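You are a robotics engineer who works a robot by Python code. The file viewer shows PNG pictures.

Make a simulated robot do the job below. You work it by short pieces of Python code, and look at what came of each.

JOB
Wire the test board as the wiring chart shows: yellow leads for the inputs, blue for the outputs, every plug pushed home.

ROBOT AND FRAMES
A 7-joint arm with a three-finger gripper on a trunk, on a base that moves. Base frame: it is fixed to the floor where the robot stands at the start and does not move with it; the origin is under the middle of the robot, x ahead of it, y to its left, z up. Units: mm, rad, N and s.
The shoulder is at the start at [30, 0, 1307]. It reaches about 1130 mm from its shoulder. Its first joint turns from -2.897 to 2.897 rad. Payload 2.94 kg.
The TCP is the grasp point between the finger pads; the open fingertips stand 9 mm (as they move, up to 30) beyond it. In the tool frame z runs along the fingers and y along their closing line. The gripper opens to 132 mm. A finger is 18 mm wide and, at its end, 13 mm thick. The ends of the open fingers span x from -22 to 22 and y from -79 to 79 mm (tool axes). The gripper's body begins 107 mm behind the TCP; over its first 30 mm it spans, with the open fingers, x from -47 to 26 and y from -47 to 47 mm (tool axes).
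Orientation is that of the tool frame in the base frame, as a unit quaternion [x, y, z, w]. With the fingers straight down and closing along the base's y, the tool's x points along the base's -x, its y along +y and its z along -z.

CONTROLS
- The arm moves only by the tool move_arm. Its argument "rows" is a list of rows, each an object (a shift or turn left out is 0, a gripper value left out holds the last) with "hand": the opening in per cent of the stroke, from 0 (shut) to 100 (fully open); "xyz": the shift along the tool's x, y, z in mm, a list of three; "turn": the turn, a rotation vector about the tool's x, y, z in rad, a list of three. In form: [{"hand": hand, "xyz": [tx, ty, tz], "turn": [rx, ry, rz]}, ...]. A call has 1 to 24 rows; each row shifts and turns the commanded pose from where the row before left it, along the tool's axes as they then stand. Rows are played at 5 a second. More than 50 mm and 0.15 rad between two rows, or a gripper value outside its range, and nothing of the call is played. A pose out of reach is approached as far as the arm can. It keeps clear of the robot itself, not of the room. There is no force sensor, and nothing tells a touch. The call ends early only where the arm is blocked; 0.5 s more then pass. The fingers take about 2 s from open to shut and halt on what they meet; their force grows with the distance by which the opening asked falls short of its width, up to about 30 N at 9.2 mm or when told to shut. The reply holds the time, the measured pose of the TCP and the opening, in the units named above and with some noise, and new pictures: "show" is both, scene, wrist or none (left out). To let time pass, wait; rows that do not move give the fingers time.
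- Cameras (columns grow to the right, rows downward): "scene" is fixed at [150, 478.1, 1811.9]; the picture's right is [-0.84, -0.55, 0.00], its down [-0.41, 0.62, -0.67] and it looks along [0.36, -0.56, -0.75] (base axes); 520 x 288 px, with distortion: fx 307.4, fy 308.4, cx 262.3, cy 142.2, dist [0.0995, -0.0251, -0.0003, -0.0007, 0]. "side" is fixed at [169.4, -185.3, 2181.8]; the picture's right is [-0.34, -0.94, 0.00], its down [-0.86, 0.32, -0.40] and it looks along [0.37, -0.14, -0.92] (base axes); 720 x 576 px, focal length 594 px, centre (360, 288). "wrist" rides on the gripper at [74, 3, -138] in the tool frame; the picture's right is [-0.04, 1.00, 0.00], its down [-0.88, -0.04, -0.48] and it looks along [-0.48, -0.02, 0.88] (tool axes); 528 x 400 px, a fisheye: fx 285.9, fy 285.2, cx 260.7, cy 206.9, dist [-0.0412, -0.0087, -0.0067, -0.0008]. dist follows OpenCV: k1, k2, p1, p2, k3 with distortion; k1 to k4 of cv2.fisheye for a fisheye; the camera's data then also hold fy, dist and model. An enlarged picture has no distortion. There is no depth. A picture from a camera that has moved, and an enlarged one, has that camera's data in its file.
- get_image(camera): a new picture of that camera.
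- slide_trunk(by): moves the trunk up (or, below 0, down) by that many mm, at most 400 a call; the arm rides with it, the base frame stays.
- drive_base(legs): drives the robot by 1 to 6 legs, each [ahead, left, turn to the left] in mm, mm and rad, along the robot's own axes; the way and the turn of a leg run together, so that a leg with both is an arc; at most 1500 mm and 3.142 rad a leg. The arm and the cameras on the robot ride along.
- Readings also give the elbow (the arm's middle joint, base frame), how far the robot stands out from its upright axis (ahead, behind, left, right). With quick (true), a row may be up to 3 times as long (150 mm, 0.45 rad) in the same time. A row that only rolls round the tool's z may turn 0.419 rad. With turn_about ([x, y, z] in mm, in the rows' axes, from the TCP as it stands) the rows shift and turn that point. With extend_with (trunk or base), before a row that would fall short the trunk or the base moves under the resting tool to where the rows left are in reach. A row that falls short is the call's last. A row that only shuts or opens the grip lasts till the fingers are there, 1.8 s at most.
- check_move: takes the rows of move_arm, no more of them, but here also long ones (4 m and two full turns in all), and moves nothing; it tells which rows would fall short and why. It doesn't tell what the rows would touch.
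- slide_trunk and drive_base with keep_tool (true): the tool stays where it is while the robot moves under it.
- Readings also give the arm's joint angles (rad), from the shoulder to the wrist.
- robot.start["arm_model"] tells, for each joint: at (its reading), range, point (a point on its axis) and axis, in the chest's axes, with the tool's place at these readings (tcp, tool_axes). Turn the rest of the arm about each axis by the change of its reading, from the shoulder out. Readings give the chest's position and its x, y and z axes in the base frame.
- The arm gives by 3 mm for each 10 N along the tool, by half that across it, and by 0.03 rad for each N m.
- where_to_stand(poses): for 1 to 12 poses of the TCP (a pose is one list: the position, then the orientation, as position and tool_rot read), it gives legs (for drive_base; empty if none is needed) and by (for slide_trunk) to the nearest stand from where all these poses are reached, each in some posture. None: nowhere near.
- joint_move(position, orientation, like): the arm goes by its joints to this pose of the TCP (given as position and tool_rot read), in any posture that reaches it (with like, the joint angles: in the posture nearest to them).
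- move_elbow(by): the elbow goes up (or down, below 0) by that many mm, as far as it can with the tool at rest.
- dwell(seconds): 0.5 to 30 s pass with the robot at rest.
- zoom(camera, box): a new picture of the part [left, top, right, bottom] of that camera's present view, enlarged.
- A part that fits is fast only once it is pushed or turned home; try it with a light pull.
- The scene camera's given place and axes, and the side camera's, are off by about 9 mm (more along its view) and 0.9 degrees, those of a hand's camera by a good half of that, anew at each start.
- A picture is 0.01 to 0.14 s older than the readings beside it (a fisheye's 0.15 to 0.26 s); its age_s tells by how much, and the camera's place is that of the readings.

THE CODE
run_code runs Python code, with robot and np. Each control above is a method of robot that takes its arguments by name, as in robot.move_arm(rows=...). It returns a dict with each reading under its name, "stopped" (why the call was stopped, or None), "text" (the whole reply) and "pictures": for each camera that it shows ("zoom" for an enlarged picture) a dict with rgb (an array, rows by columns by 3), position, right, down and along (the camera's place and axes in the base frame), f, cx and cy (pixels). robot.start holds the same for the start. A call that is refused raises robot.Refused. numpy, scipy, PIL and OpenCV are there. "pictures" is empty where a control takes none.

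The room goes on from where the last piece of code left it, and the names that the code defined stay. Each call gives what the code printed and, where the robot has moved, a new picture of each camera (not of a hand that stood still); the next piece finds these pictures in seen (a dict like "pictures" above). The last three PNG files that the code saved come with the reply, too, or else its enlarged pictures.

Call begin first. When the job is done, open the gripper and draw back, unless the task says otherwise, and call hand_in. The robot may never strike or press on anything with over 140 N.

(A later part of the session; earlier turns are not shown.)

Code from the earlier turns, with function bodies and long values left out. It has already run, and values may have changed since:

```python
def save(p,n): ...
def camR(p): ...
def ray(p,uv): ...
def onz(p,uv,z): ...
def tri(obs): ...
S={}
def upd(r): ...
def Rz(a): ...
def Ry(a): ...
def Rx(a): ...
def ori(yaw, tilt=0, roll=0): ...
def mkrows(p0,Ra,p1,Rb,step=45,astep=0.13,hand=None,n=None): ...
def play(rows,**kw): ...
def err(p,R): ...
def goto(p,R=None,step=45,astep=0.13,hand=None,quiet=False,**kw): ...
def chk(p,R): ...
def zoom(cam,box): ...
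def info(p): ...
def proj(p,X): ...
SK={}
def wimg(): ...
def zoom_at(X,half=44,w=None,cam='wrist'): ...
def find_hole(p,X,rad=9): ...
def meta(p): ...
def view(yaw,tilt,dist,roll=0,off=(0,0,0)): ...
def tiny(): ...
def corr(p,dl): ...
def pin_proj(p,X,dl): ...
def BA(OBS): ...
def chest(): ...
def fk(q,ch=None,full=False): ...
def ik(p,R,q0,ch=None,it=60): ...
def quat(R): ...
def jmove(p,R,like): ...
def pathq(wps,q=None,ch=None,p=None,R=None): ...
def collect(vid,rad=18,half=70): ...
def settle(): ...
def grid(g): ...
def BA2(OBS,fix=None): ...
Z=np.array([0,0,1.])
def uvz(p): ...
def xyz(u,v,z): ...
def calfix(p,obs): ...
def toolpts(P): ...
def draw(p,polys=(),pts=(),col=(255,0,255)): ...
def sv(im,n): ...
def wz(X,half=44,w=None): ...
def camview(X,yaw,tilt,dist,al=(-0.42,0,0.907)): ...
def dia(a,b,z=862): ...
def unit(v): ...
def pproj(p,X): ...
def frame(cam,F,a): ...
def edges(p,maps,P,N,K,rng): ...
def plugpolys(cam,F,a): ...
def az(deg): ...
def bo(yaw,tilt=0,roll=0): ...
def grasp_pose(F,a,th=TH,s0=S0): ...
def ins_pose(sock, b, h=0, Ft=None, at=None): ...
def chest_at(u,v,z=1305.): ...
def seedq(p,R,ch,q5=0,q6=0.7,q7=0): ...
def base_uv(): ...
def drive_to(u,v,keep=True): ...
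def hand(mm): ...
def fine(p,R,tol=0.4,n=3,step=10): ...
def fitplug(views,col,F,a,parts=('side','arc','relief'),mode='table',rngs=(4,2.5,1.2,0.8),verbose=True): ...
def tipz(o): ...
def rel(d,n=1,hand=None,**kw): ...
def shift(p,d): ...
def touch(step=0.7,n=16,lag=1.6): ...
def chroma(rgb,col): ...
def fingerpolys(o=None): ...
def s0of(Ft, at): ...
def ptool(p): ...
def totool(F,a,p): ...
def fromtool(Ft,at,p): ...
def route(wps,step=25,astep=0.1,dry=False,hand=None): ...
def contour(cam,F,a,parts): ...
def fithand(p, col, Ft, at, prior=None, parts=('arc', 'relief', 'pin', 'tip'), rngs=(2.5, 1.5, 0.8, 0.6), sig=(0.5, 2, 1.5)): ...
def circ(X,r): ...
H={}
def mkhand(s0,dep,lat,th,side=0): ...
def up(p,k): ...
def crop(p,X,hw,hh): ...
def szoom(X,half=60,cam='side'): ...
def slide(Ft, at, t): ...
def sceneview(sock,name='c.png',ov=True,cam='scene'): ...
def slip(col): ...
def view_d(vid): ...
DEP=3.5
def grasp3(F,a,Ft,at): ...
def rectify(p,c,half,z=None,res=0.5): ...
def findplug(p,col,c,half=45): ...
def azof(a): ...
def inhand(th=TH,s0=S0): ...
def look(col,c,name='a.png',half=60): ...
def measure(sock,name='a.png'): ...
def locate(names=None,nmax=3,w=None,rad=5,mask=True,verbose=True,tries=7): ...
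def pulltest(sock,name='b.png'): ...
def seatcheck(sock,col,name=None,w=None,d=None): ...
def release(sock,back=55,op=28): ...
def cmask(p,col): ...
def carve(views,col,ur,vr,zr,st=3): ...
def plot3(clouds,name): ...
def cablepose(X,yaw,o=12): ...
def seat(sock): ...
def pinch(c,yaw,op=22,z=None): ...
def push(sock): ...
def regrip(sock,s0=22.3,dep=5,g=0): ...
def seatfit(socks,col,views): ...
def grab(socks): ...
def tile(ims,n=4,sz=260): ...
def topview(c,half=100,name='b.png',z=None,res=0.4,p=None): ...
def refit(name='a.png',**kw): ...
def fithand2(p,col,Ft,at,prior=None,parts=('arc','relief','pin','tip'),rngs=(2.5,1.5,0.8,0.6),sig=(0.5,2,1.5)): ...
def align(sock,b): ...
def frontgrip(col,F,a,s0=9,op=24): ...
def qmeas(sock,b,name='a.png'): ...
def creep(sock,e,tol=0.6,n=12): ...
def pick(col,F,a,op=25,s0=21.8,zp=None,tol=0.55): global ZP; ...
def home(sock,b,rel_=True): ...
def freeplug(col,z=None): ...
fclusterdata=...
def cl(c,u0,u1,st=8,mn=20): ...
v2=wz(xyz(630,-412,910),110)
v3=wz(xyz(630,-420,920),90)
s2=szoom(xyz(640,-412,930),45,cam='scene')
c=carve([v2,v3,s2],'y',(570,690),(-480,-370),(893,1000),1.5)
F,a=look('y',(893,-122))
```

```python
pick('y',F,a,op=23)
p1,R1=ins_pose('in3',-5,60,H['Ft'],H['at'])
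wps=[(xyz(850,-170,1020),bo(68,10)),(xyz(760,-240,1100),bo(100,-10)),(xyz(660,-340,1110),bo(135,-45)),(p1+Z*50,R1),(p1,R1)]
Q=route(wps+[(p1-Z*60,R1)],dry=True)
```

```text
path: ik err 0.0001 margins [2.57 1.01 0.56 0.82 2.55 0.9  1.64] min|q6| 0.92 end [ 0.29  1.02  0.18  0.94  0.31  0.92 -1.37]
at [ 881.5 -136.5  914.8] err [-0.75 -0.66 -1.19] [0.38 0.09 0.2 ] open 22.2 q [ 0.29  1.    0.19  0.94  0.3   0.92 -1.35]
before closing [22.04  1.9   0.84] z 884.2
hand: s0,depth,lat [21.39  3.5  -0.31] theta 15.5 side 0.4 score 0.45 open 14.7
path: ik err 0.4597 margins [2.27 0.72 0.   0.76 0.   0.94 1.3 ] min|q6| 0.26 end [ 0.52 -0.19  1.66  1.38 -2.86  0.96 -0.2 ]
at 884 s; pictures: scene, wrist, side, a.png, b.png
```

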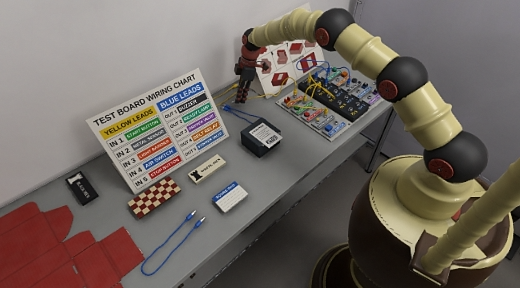

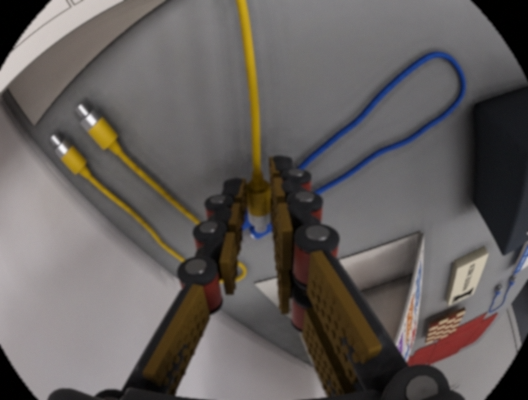

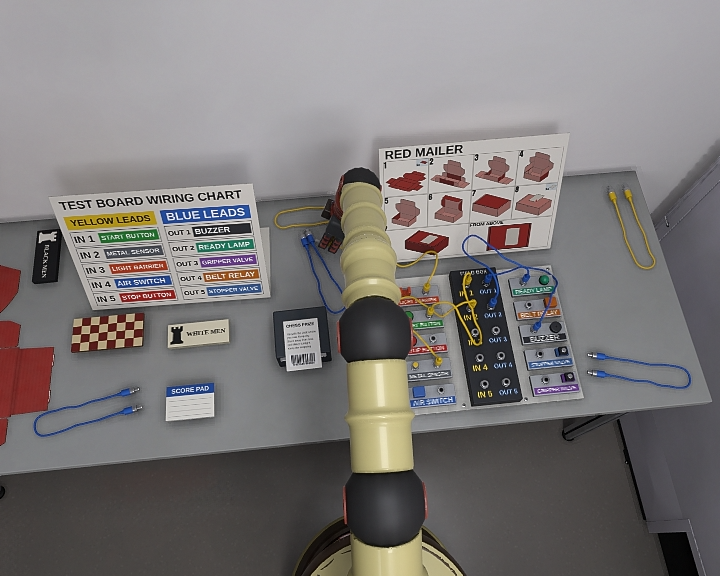

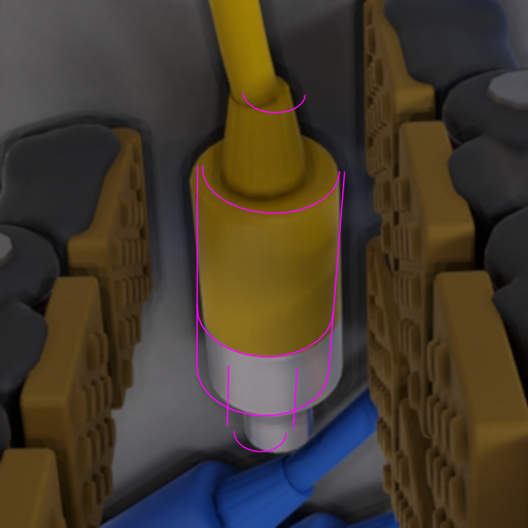

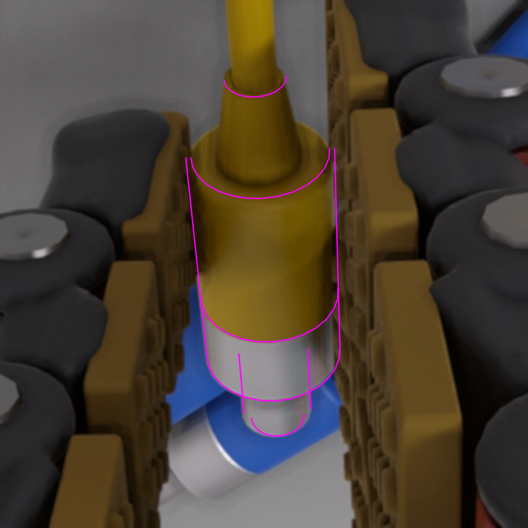

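```python
route([(xyz(850,-170,1000),bo(68,10)),(xyz(740,-250,1090),bo(90,0)),(xyz(680,-300,1110),bo(100,-5))],step=20); settle()
save(szoom(xyz(720,-320,980),100,cam='scene'),'a.png')
drive_to(25,-690); settle()
p1,R1=ins_pose('in3',-3,60,H['Ft'],H['at'])
wps=[(xyz(640,-360,1100),bo(135,-45)),(p1+Z*50,R1),(p1,R1)]
Q=route(wps+[(p1-Z*60,R1)],dry=True)
```

```text
path: ik err 0.0000 margins [2.43 1.1  0.63 0.94 2.59 0.96 1.13] min|q6| 0.95 end [ 0.43  0.37  0.27  1.5  -0.1   0.97 -1.87]
at [ 678.82 -300.14 1112.5 ] err [ 1.18  0.14 -2.5 ] [0.27 0.09 0.03] open 14.7 q [ 0.42  0.36  0.29  1.49 -0.1   0.97 -1.86]
base [  25.31 -695.7 ] tool [ 680.19 -304.75 1112.3 ] [-0.34  0.67  0.18  1.09 -0.09  1.23 -1.13]
path: ik err 0.0000 margins [2.29 1.4  0.65 0.7  0.52 0.75 1.86] min|q6| 0.94 end [-0.5   0.39  1.01  1.67 -2.34  1.26 -0.03]
at 901 s; pictures: scene, wrist, side, a.png
```

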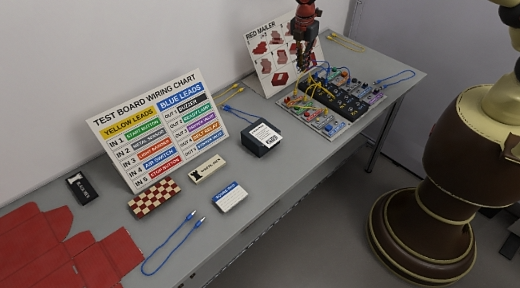

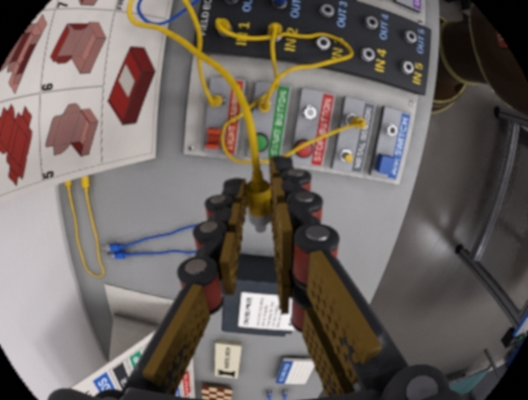

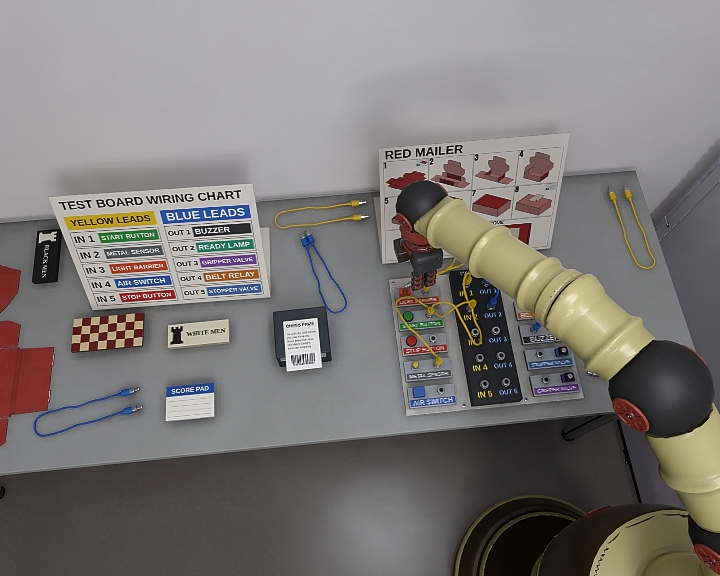

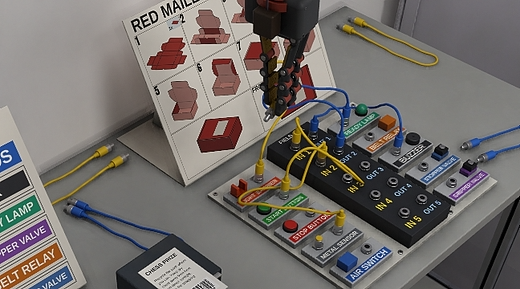

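```python
route(wps,step=20); settle(); refit('a.png')
save(szoom(xyz(680,-412,950),60,cam='scene'),'b.png'); save(szoom(xyz(680,-412,950),110,cam='side'),'c.png')
```

```text
path: ik err 0.0000 margins [2.29 1.4  0.65 0.7  0.54 0.79 1.86] min|q6| 0.94 end [-0.5   0.25  0.96  1.79 -2.32  1.21 -0.09]
at [ 597.63 -440.51  986.4 ] err [-0.28  1.07  0.44] [-0.02  0.19  0.11] open 14.7 q [-0.5   0.24  0.96  1.79 -2.31  1.2  -0.11]
hand: s0,depth,lat [21.16  3.5  -0.3 ] theta 15.4 side -0.1 score 0.43 open 14.7
at 907 s; pictures: scene, wrist, side, a.png, b.png, c.png
```

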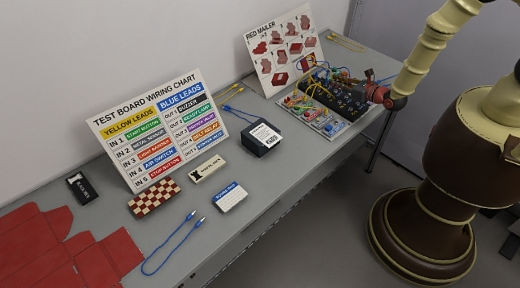

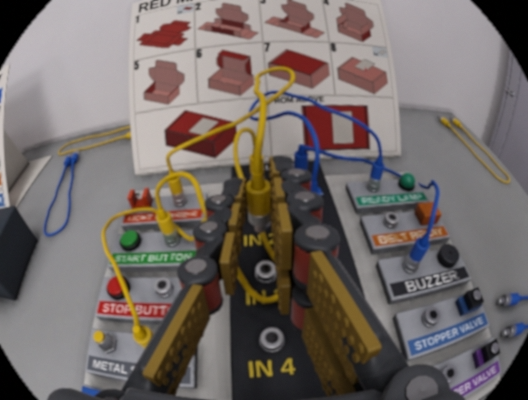

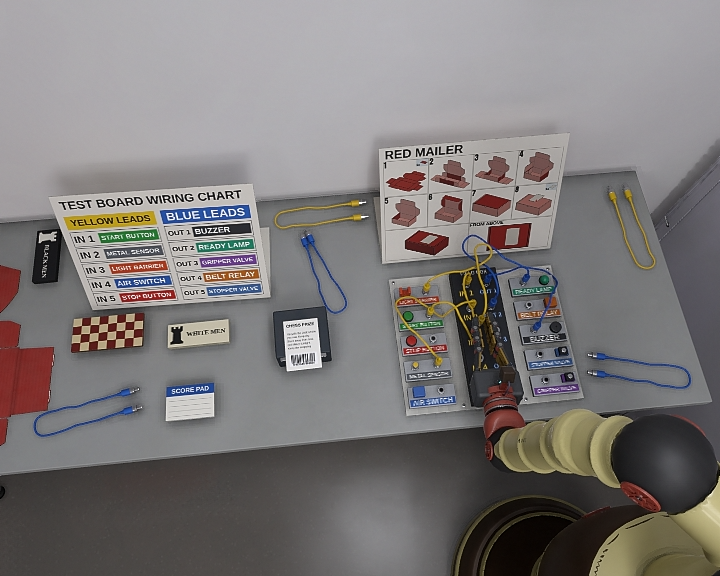

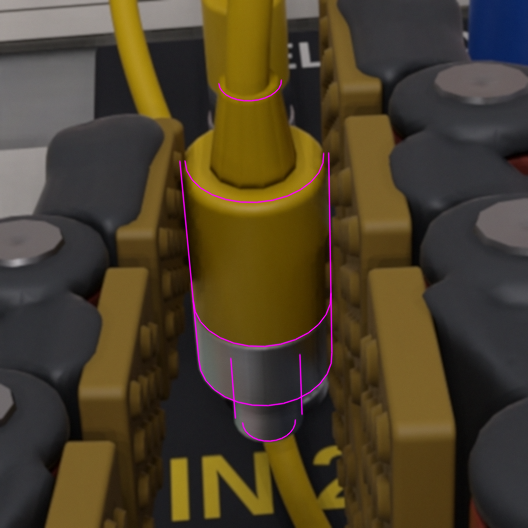

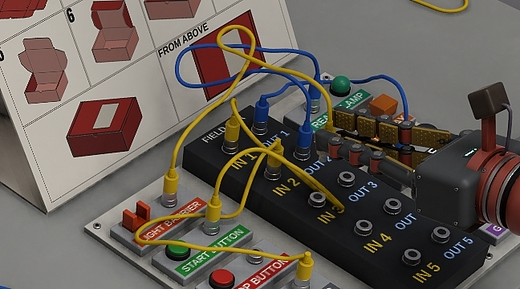

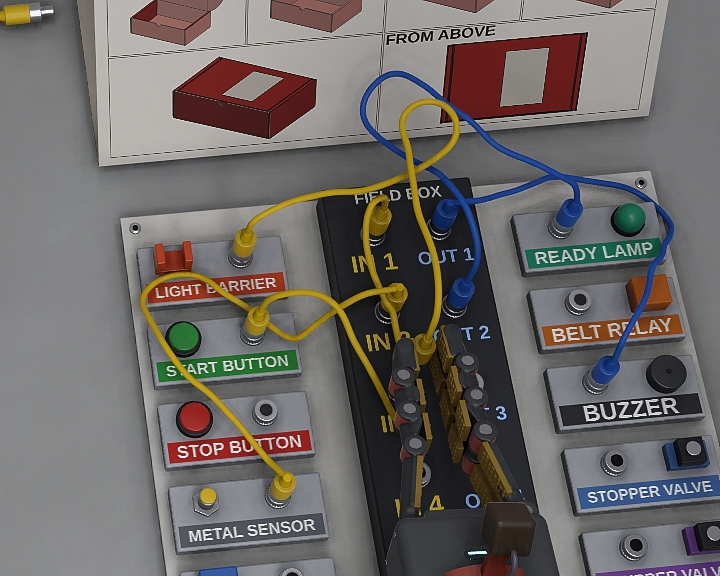

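```python
e=align('in3',-3)
save(szoom(xyz(623,-442,905),22,cam='scene'),'b.png'); save(wz(SK['in3'],60),'c.png')
```

```text
tip-socket [0.55 1.35 9.13] axis [-0.  0. -1.] corr [-1.46 -0.27  0.03] ['gripper', 'stop', 'belt', 0.11] slip -0.03 open 14.7
  tip-socket [ 0.8  -0.11  2.08] axis [-0.  0. -1.] corr [-2.18  0.01 -0.08] ['gripper', 'stop', 'belt', 0.05] slip -0.03 open 14.7
  tip-socket [-0.48  0.46  1.07] axis [-0.01  0.   -1.  ] corr [-2.09  0.43 -0.74] ['gripper', 'stop', 'belt', 0.17] slip -0.03 open 14.7
  tip-socket [-0.5   0.45  1.16] axis [-0.01  0.   -1.  ] corr [-2.1   0.32 -0.66] ['gripper', 'stop', 'belt', 0.17] slip -0.03 open 14.7
  tip-socket [0.42 0.18 1.39] axis [-0.01  0.   -1.  ] corr [-1.53  0.01 -0.19] ['gripper', 'stop', 'belt', 0.1] slip -0.03 open 14.7
centred
at 913 s; pictures: scene, wrist, side, a.png, b.png, c.png
```

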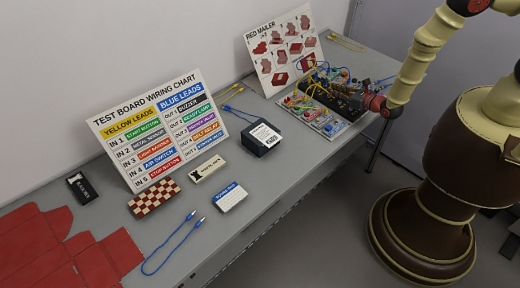

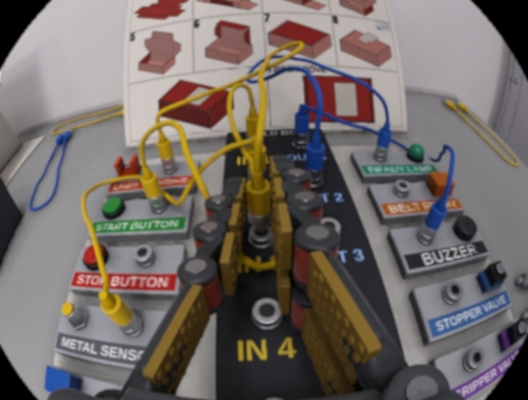

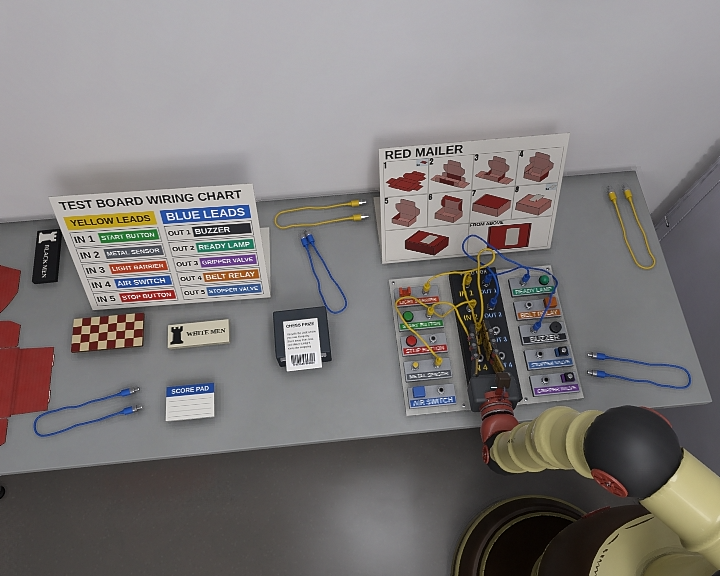

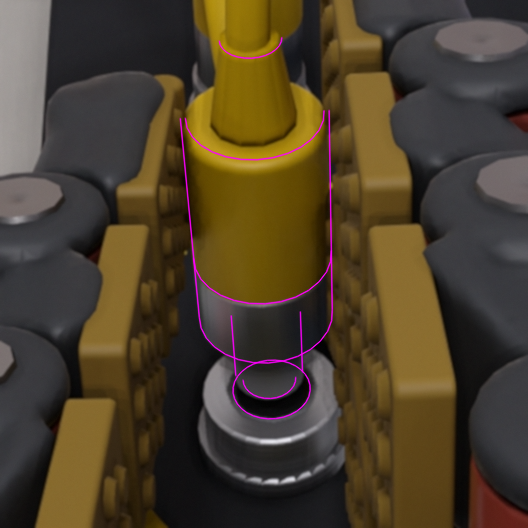

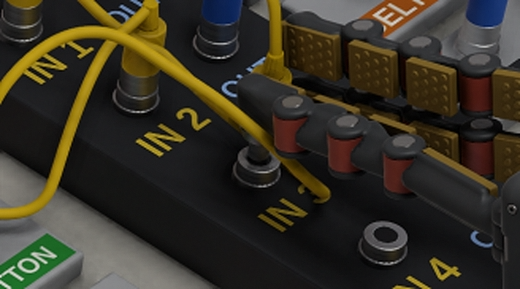

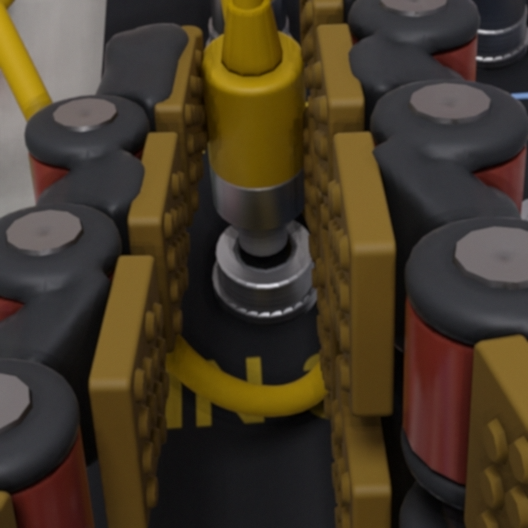

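```python
print(home('in3',-3)); save(szoom(xyz(650,-442,905),25,cam='scene'),'b.png')
```

```text
cmd -3.5 depth -2.30 fwd 0.62 side 0.33 tilt -0.17 slip 0.16 open 14.7 ['gripper', 'stop', 'belt', 0.14]
cmd -11.0 depth -6.17 fwd 0.69 side 0.22 tilt 0.39 slip 0.23 open 14.7 ['gripper', 'stop', 'belt', 0.11]
cmd -16.0 depth -10.02 fwd 0.80 side 0.29 tilt 0.84 slip 0.21 open 14.7 ['stopper', 'stop', 'belt', 0.36]
cmd -18.2 depth -10.15 fwd 0.72 side 0.32 tilt 1.02 slip 0.21 open 14.7 ['stop', 'stopper', 'belt', 0.14]
in3 collar gap -0.06 ['in4', 'air', 'gripper', 0.13]
True
at 921 s; pictures: scene, wrist, side, a.png, c.png, b.png
```

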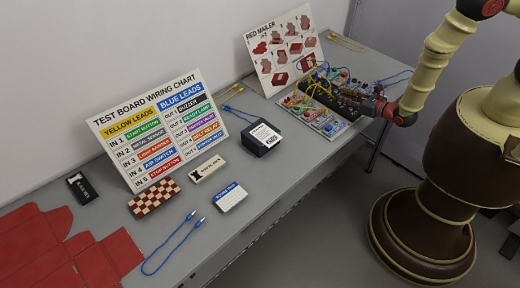

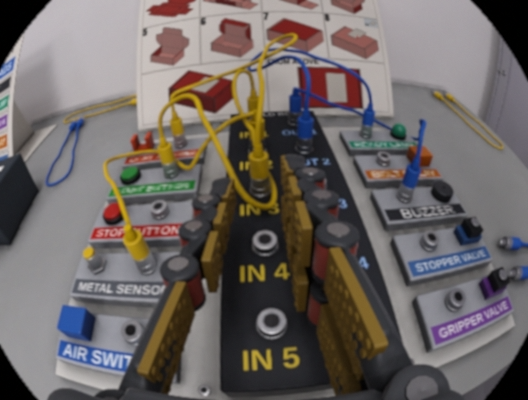

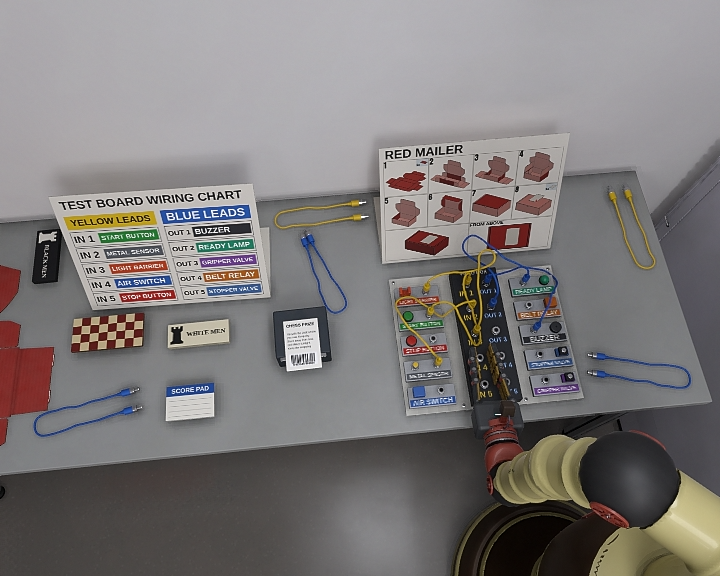

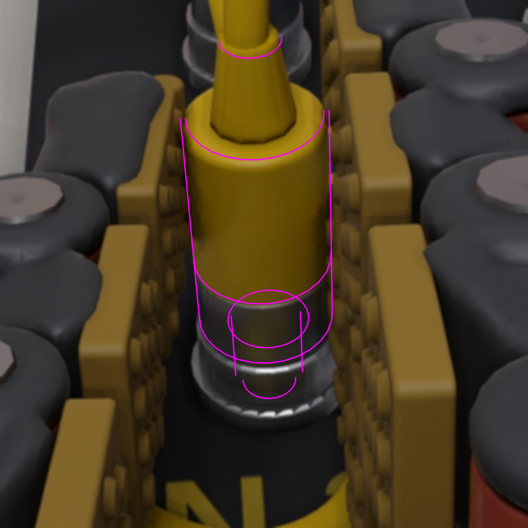

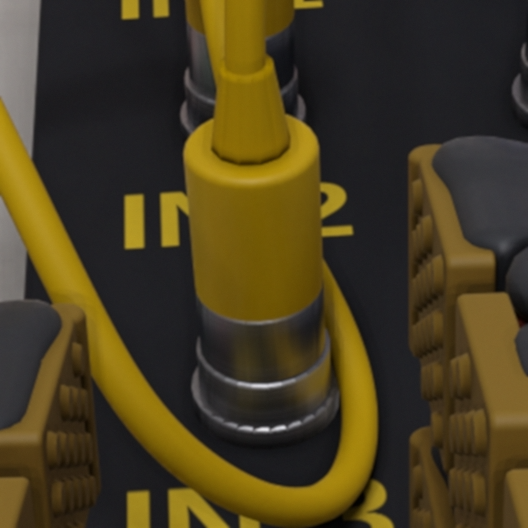

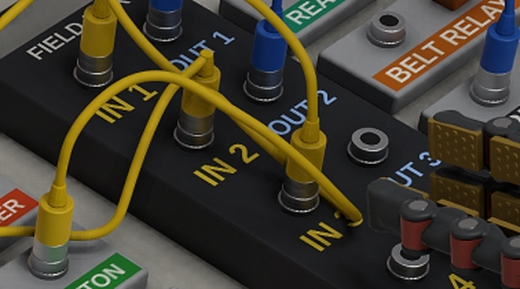

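```python
route([(S['p']+Z*110,S['R']),(xyz(560,-560,1100),bo(135,-45)),(xyz(540,-700,1080),bo(90,-10)),(xyz(510,-735,975),bo(80,5))],hand=hand(25)); settle()
topview((530,-740),120,'b.png')
F,a=look('b',(507,-717)); print(uvz(F),azof(a))
p,R=grasp_pose(F,a,s0=21.8); Ft,at=mkhand(21.5,DEP,-0.4,14.8)
for b in (-55,-30,0):
    p1,R1=ins_pose('gripper',b,40,Ft,at); print(b,uvz(p1))
    route([(p+Z*30,R),(p+Z*90,R),(xyz(500,-650,1000),bo(95,-30)),(p1+Z*20,R1),(p1,R1),(p1-Z*40,R1)],dry=True)
print(S['r']['text'])
```

```text
path: ik err 0.0001 margins [2.27 1.48 0.66 0.55 0.62 0.76 1.28] min|q6| 0.54 end [ 0.41  0.21  0.42  1.98  0.18  0.54 -1.72]
at [ 508.03 -735.35  974.  ] err [1.97 0.35 1.  ] [0.2  0.04 0.26] open 24.7 q [ 0.4   0.17  0.45  1.98  0.17  0.53 -1.7 ]
fit [ 513.27 -699.14  856.  ] az 75.6 el 0.0 n 44 med res 0.01
[ 513.27 -699.14  856.  ] 75.5782664100679
-55 [ 489.15 -561.98  948.58]
path: ik err 0.0001 margins [2.24 1.4  0.86 0.53 1.57 0.65 0.87] min|q6| 0.47 end [-0.63  0.66  0.69  1.7  -1.29  1.34 -0.08]
-30 [ 481.19 -569.96  948.58]
path: ik err 0.0001 margins [2.22 1.59 0.71 0.53 1.1  0.67 0.87] min|q6| 0.47 end [-0.64  0.47  0.95  1.85 -1.76  1.34  0.13]
0 [ 477.15 -582.82  948.58]
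path: ik err 0.0001 margins [2.37 1.45 0.3  0.46 0.27 0.46 0.87] min|q6| 0.47 end [-0.33  0.18  1.36  1.88 -2.59  1.55  0.15]
clock: 929.3
position: [312.3, -837.4, 974.1]
tool_rot: [-0.542, 0.839, 0.022, 0.037]
opening: 24.7
joint angles: [0.403, 0.173, 0.45, 1.983, 0.173, 0.536, -1.7]
elbow: [73.8, -759.2, 1580.1]
trunk travel left (down, up): [-263.0, 277.0]
robot x, y, heading: [-145.9, -680.6, -0.003]
stands out: [514.0, 279.0, 273.0, 270.0]
chest position: [-140.9, -681.4, 1199.5]
chest axes: [[1.0, -0.003, -0.0037], [0.003, 1.0, 0.0004], [0.0037, -0.0004, 1.0]]
at 929 s; pictures: scene, wrist, side, b.png, a.png
```

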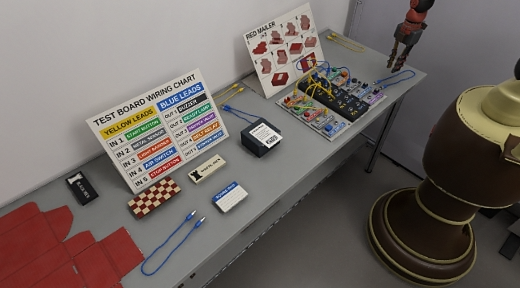

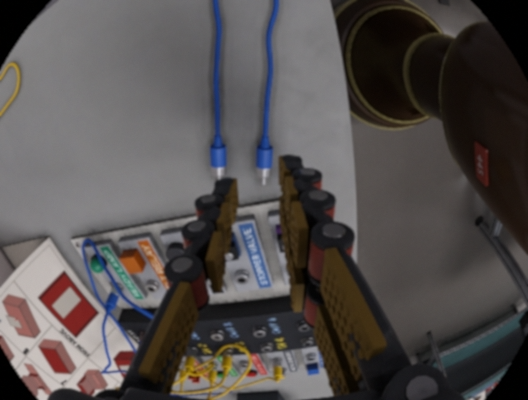

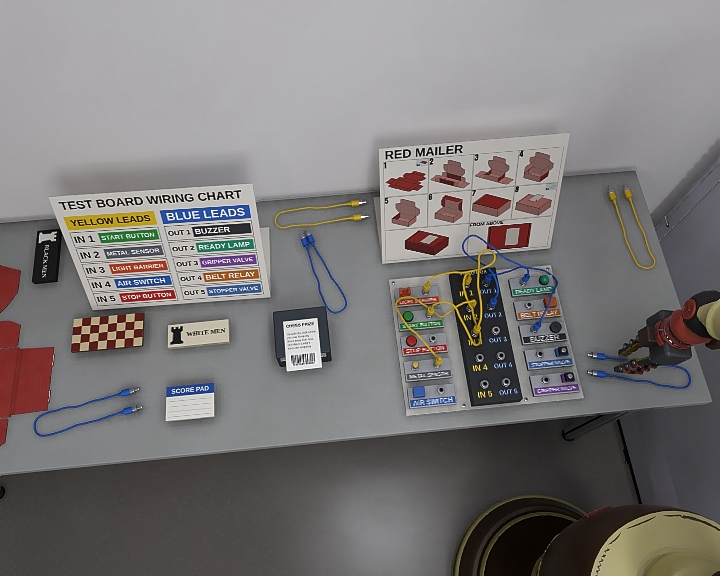

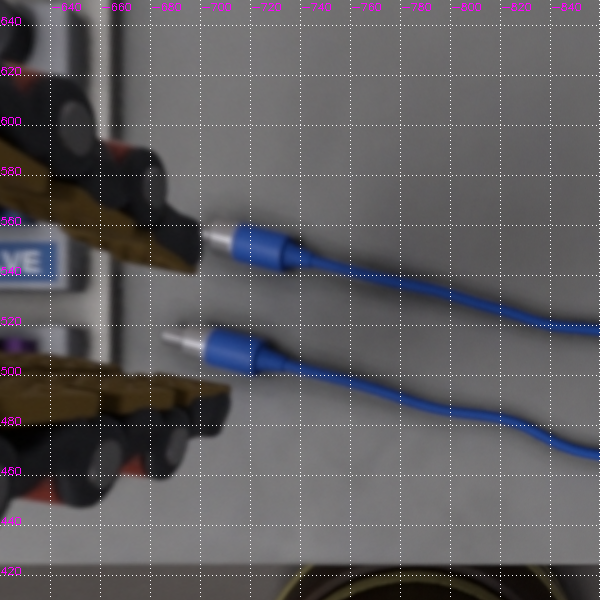

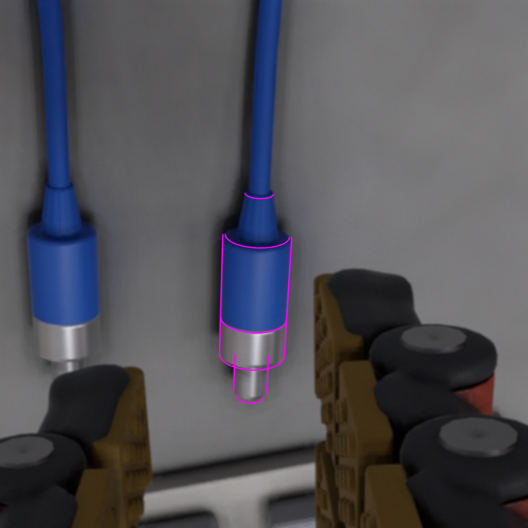

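```python
rel(Z*40,2); drive_to(-85,-710); settle(); print(S['r']['text'][:200])
F,a=look('b',(507,-717)); pick('b',F,a)
p1,R1=ins_pose('gripper',-48,45,H['Ft'],H['at'])
wps=[(S['p']+Z*50,S['R']),(xyz(500,-690,1000),bo(85,-20)),(xyz(490,-620,1000),bo(110,-50)),(p1+Z*20,R1),(p1,R1)]
Q=route(wps+[(p1-Z*45,R1)],dry=True)
```

```text
base [ -82.68 -708.76] tool [ 511.67 -734.63 1013.3 ] [ 0.35  0.33  0.35  1.71  0.14  0.74 -1.6 ]
clock: 933.7
position: [315.6, -837.6, 1013.7]
tool_rot: [-0.541, 0.84, 0.025, 0.037]
opening: 24.7
joint angles: [0.349, 0.333, 0.351, 1.712, 0.136, 0.742, -1.597]
elbow: [5.2, -753.3, 1556.0]
trunk 
fit [ 513.16 -697.24  856.  ] az 75.4 el 0.0 n 44 med res 0.04
path: ik err 0.0001 margins [2.44 1.61 0.84 0.86 2.37 1.33 1.09] min|q6| 0.58 end [ 0.42  0.45  0.46  1.69  0.5   0.58 -1.91]
at [ 506.27 -727.95  913.  ] err [0.6  0.57 0.61] [-0.18  0.   -0.18] open 24.7 q [ 0.42  0.44  0.48  1.68  0.5   0.58 -1.92]
before closing [21.47  1.9  -0.38] z 883.4
hand: s0,depth,lat [21.28  3.5  -0.38] theta 15.1 side 0.1 score 0.45 open 14.7
path: ik err 0.0001 margins [2.37 1.35 0.82 0.84 1.34 0.69 1.16] min|q6| 0.63 end [-0.49  0.71  0.66  1.59 -1.52  1.31 -0.19]
at 942 s; pictures: scene, wrist, side, a.png, b.png
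```

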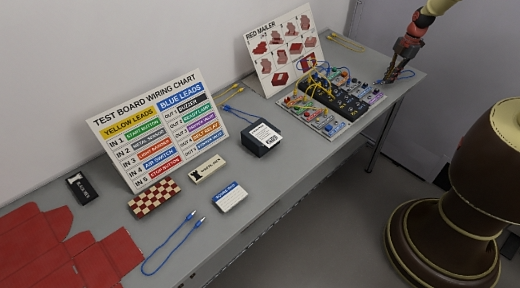

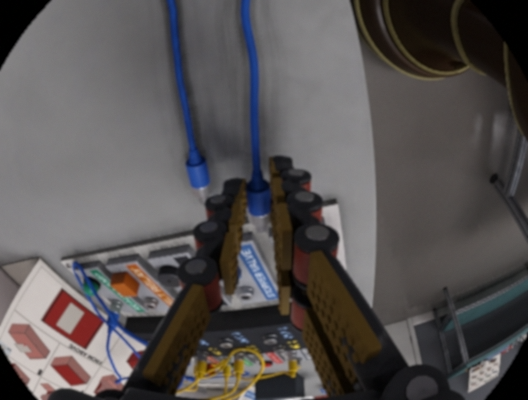

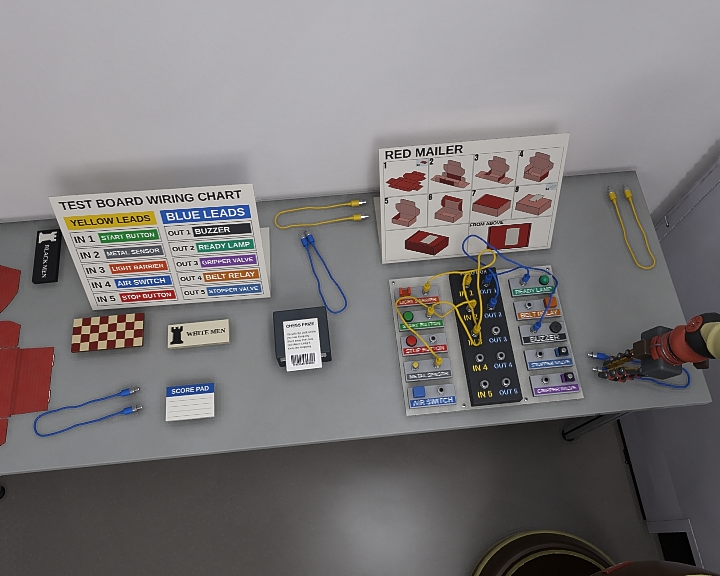

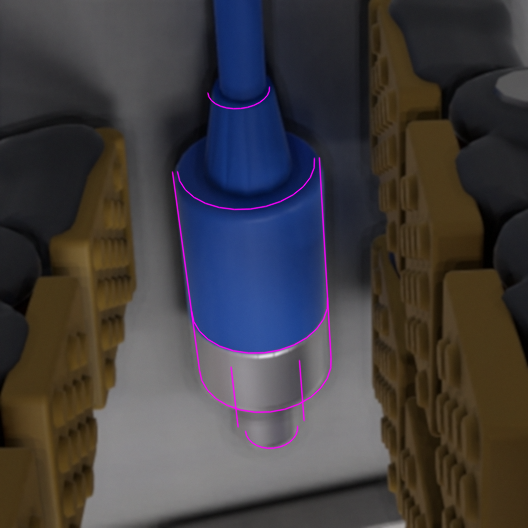

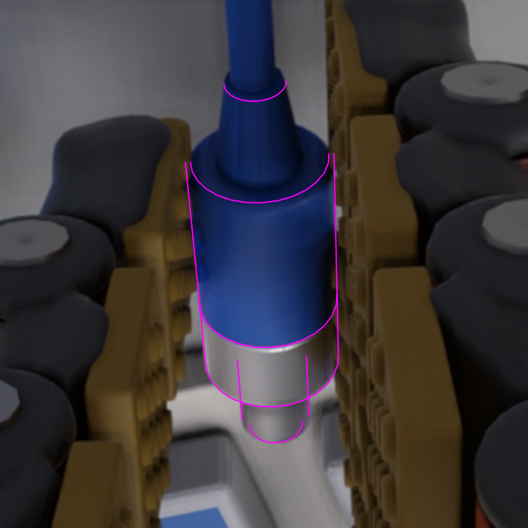

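```python
wps=[(S['p']+Z*35,S['R']),(xyz(503,-695,965),bo(85,-20)),(xyz(492,-630,965),bo(112,-52)),(p1+Z*5,R1),(p1,R1)]
route(wps,step=20); settle(); refit('a.png'); save(szoom(xyz(560,-660,880),120,cam='side'),'b.png')
```

```text
path: ik err 0.0001 margins [2.37 1.46 0.85 0.85 1.35 0.69 1.14] min|q6| 0.60 end [-0.49  0.6   0.65  1.65 -1.51  1.32 -0.24]
at [ 488.48 -562.47  953.1 ] err [-1.88 -1.41  0.38] [-0.23 -0.25  0.03] open 14.7 q [-0.48  0.58  0.67  1.64 -1.51  1.31 -0.26]
hand: s0,depth,lat [21.11  3.5  -0.37] theta 14.5 side -0.1 score 0.53 open 14.7
at 948 s; pictures: scene, wrist, side, a.png, b.png
```

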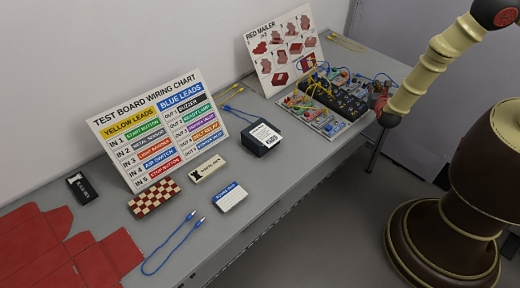

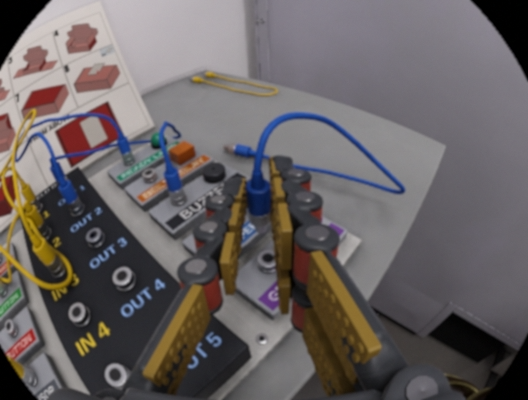

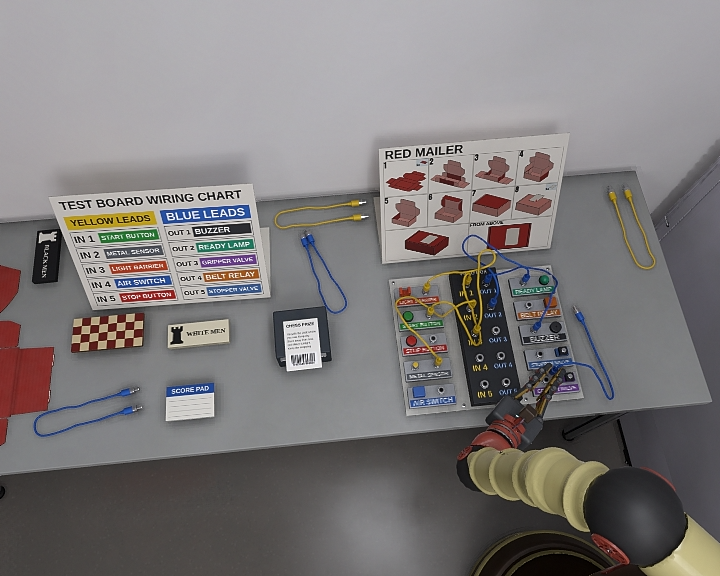

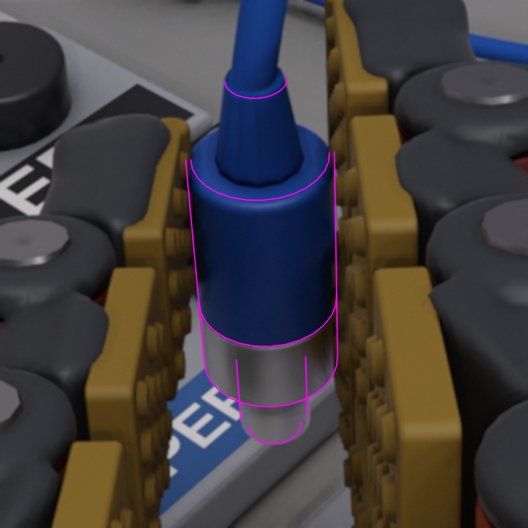

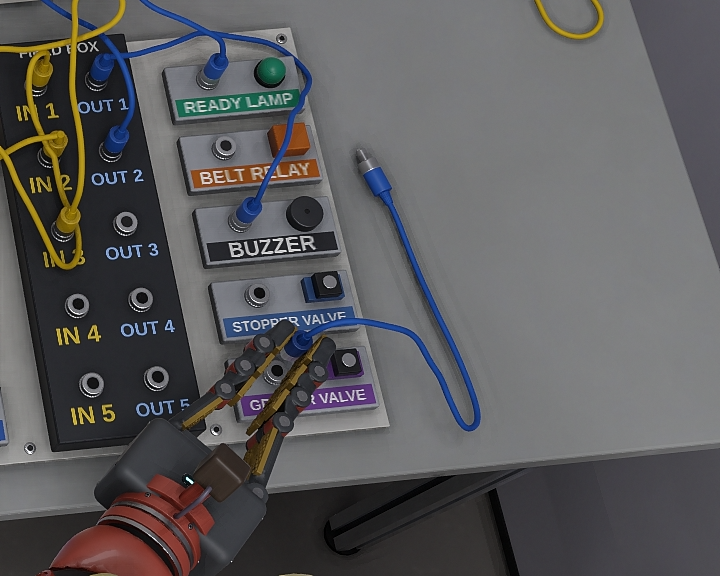

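```python
e=align('gripper',-48)
if H['ok']: print(home('gripper',-48))
save(szoom(xyz(560,-660,880),120,cam='side'),'b.png')
```

```text
tip-socket [ 1.62  0.9  11.51] axis [ 0. -0. -1.] corr [-0.79  1.62  0.46] ['out5', 'gripper', 'in5', 0.05] slip -0.04 open 14.7
  tip-socket [0.82 1.12 2.25] axis [ 0. -0. -1.] corr [-1.33 -0.26 -1.87] ['out5', 'in5', 'out4', 0.04] slip -0.02 open 14.7
  tip-socket [-0.65  0.12  1.84] axis [ 0. -0. -1.] corr [-0.5   1.54 -1.55] ['out5', 'in5', 'out4', 0.06] slip -0.04 open 14.7
  tip-socket [ 0.32 -0.06  0.96] axis [ 0. -0. -1.] corr [-0.3   0.86 -0.98] ['out5', 'in5', 'out4', 0.03] slip -0.04 open 14.7
centred
cmd -3.5 depth -2.40 fwd 0.21 side 0.07 tilt 0.33 slip -0.10 open 14.7 ['out5', 'in5', 'out4', 0.05]
cmd -11.0 depth -7.21 fwd 0.09 side -0.04 tilt 0.66 slip -0.10 open 14.7 ['out5', 'in5', 'stopper', 0.1]
cmd -16.0 depth -11.03 fwd 0.23 side 0.07 tilt 0.99 slip -0.08 open 14.7 ['out5', 'in5', 'stopper', 0.08]
gripper collar gap -0.20 ['in5', 'stopper', 'out5', 0.15]
True
at 960 s; pictures: scene, wrist, side, a.png, c.png, b.png
```

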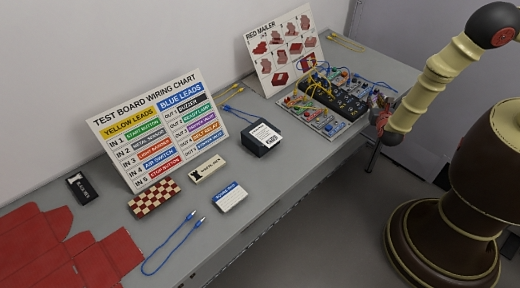

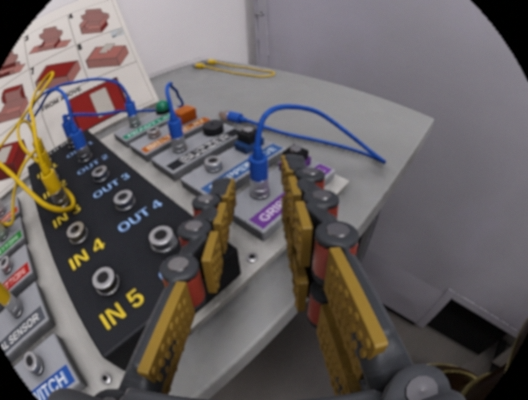

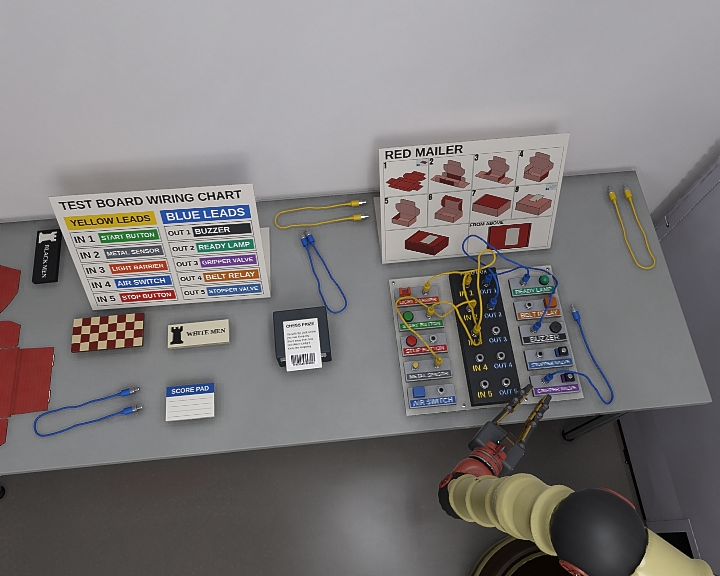

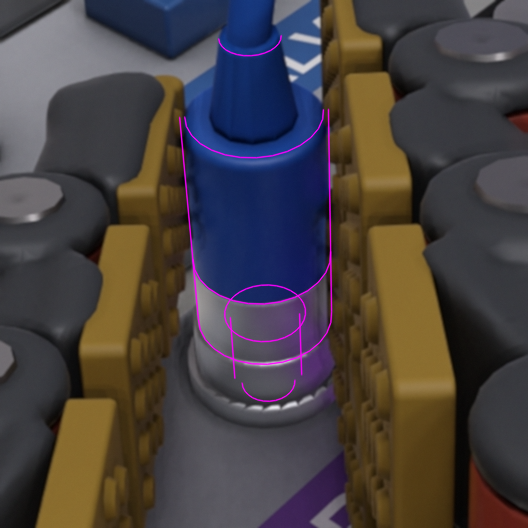

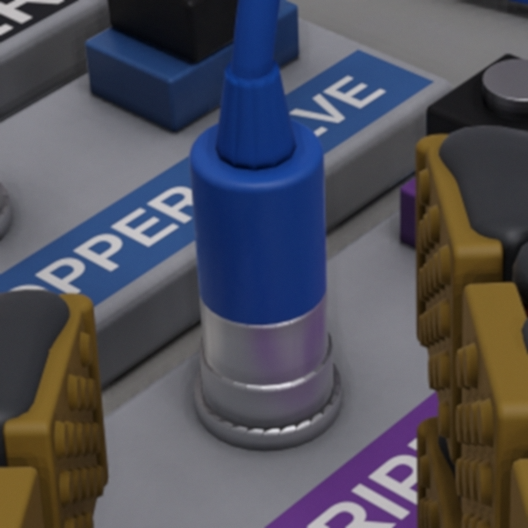

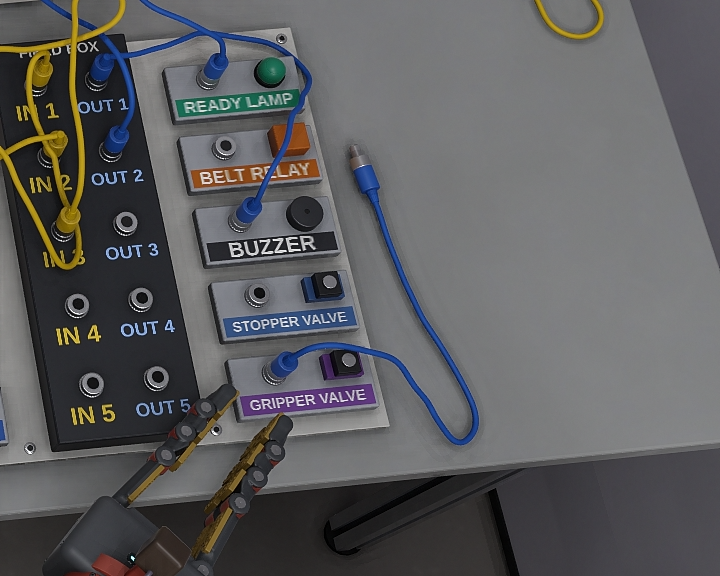

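```python
route([(S['p']+Z*100,S['R']),(xyz(520,-620,1080),bo(100,-30)),(xyz(600,-690,1060),bo(50,0)),(xyz(668,-690,975),bo(10,0))],hand=hand(30)); settle()
topview((640,-690),70,'b.png',res=0.25)
F,a=look('b',(658,-689)); print(uvz(F),azof(a))
```

```text
path: ik err 0.0000 margins [2.27 1.32 0.72 0.84 1.45 0.64 1.98] min|q6| 0.94 end [ 0.24  0.74  0.27  1.19  0.01  0.94 -0.17]
at [ 666.1  -689.42  973.8 ] err [ 1.9  -0.58  1.2 ] [-0.12 -0.11 -0.05] open 29.4 q [ 0.23  0.7   0.29  1.2   0.    0.94 -0.16]
fit [ 671.68 -692.96  856.  ] az 6.5 el 0.0 n 44 med res 0.03
[ 671.68 -692.96  856.  ] 6.493763550857153
at 969 s; pictures: scene, wrist, side, b.png, a.png
```

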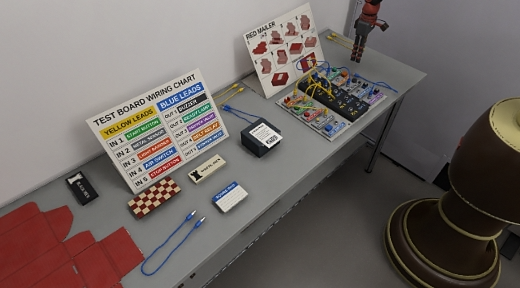

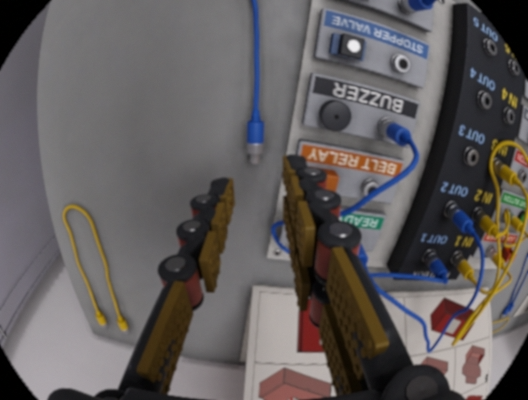

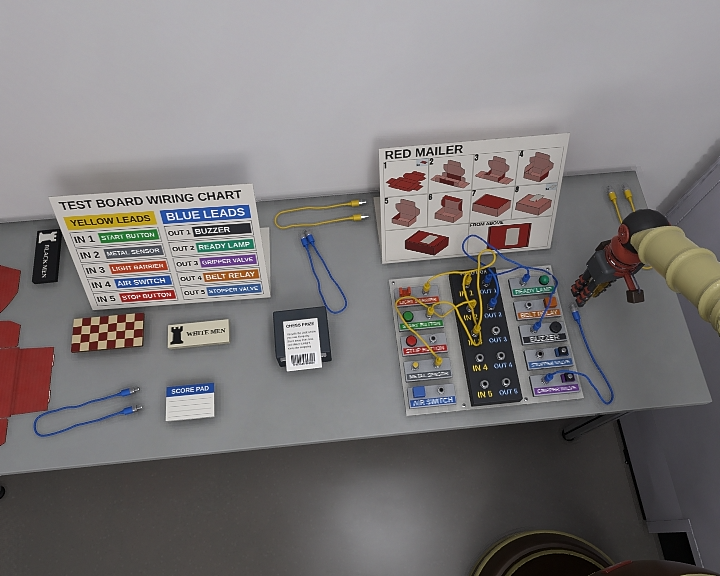

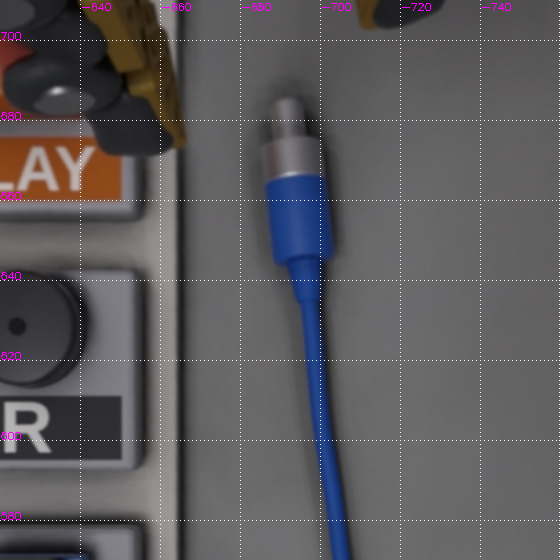

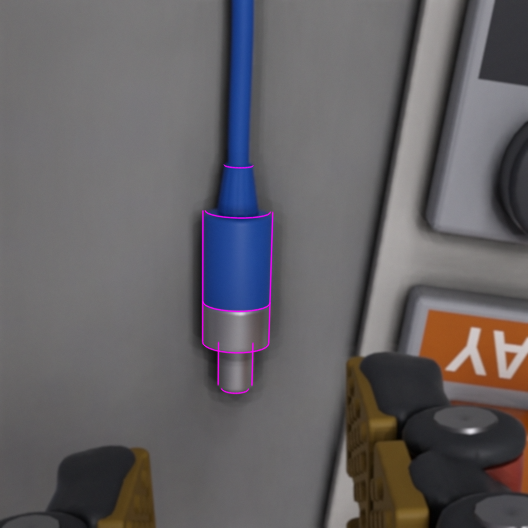

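```python
pick('b',F,a,op=22)
p1,R1=ins_pose('out3',0,60,H['Ft'],H['at'])
wps=[(S['p']+Z*80,S['R']),(xyz(650,-670,1050),bo(60,0)),(xyz(640,-610,1070),bo(110,-20)),(xyz(615,-540,1050),bo(150,-55)),(p1+Z*20,R1),(p1,R1)]
Q=route(wps+[(p1-Z*60,R1)],dry=True)
```

```text
path: ik err 0.0000 margins [2.61 1.41 0.8  1.12 2.78 1.24 2.81] min|q6| 0.41 end [ 0.25  0.56  0.47  1.44  0.08  0.41 -0.19]
at [ 642.38 -699.23  914.4 ] err [-1.09  1.3  -0.79] [-0.06  0.32 -0.06] open 21.5 q [ 0.26  0.55  0.47  1.45  0.09  0.41 -0.2 ]
before closing [21.99  1.9  -0.78] z 883.1
hand: s0,depth,lat [22.02  3.49 -0.41] theta 15.4 side -0.4 score 0.54 open 14.8
path: ik err 0.0000 margins [2.58 1.46 0.56 0.97 0.27 0.9  1.57] min|q6| 0.47 end [-0.26  0.37  1.1   1.45 -2.6   1.1  -0.13]
at 976 s; pictures: scene, wrist, side, a.png, b.png
```

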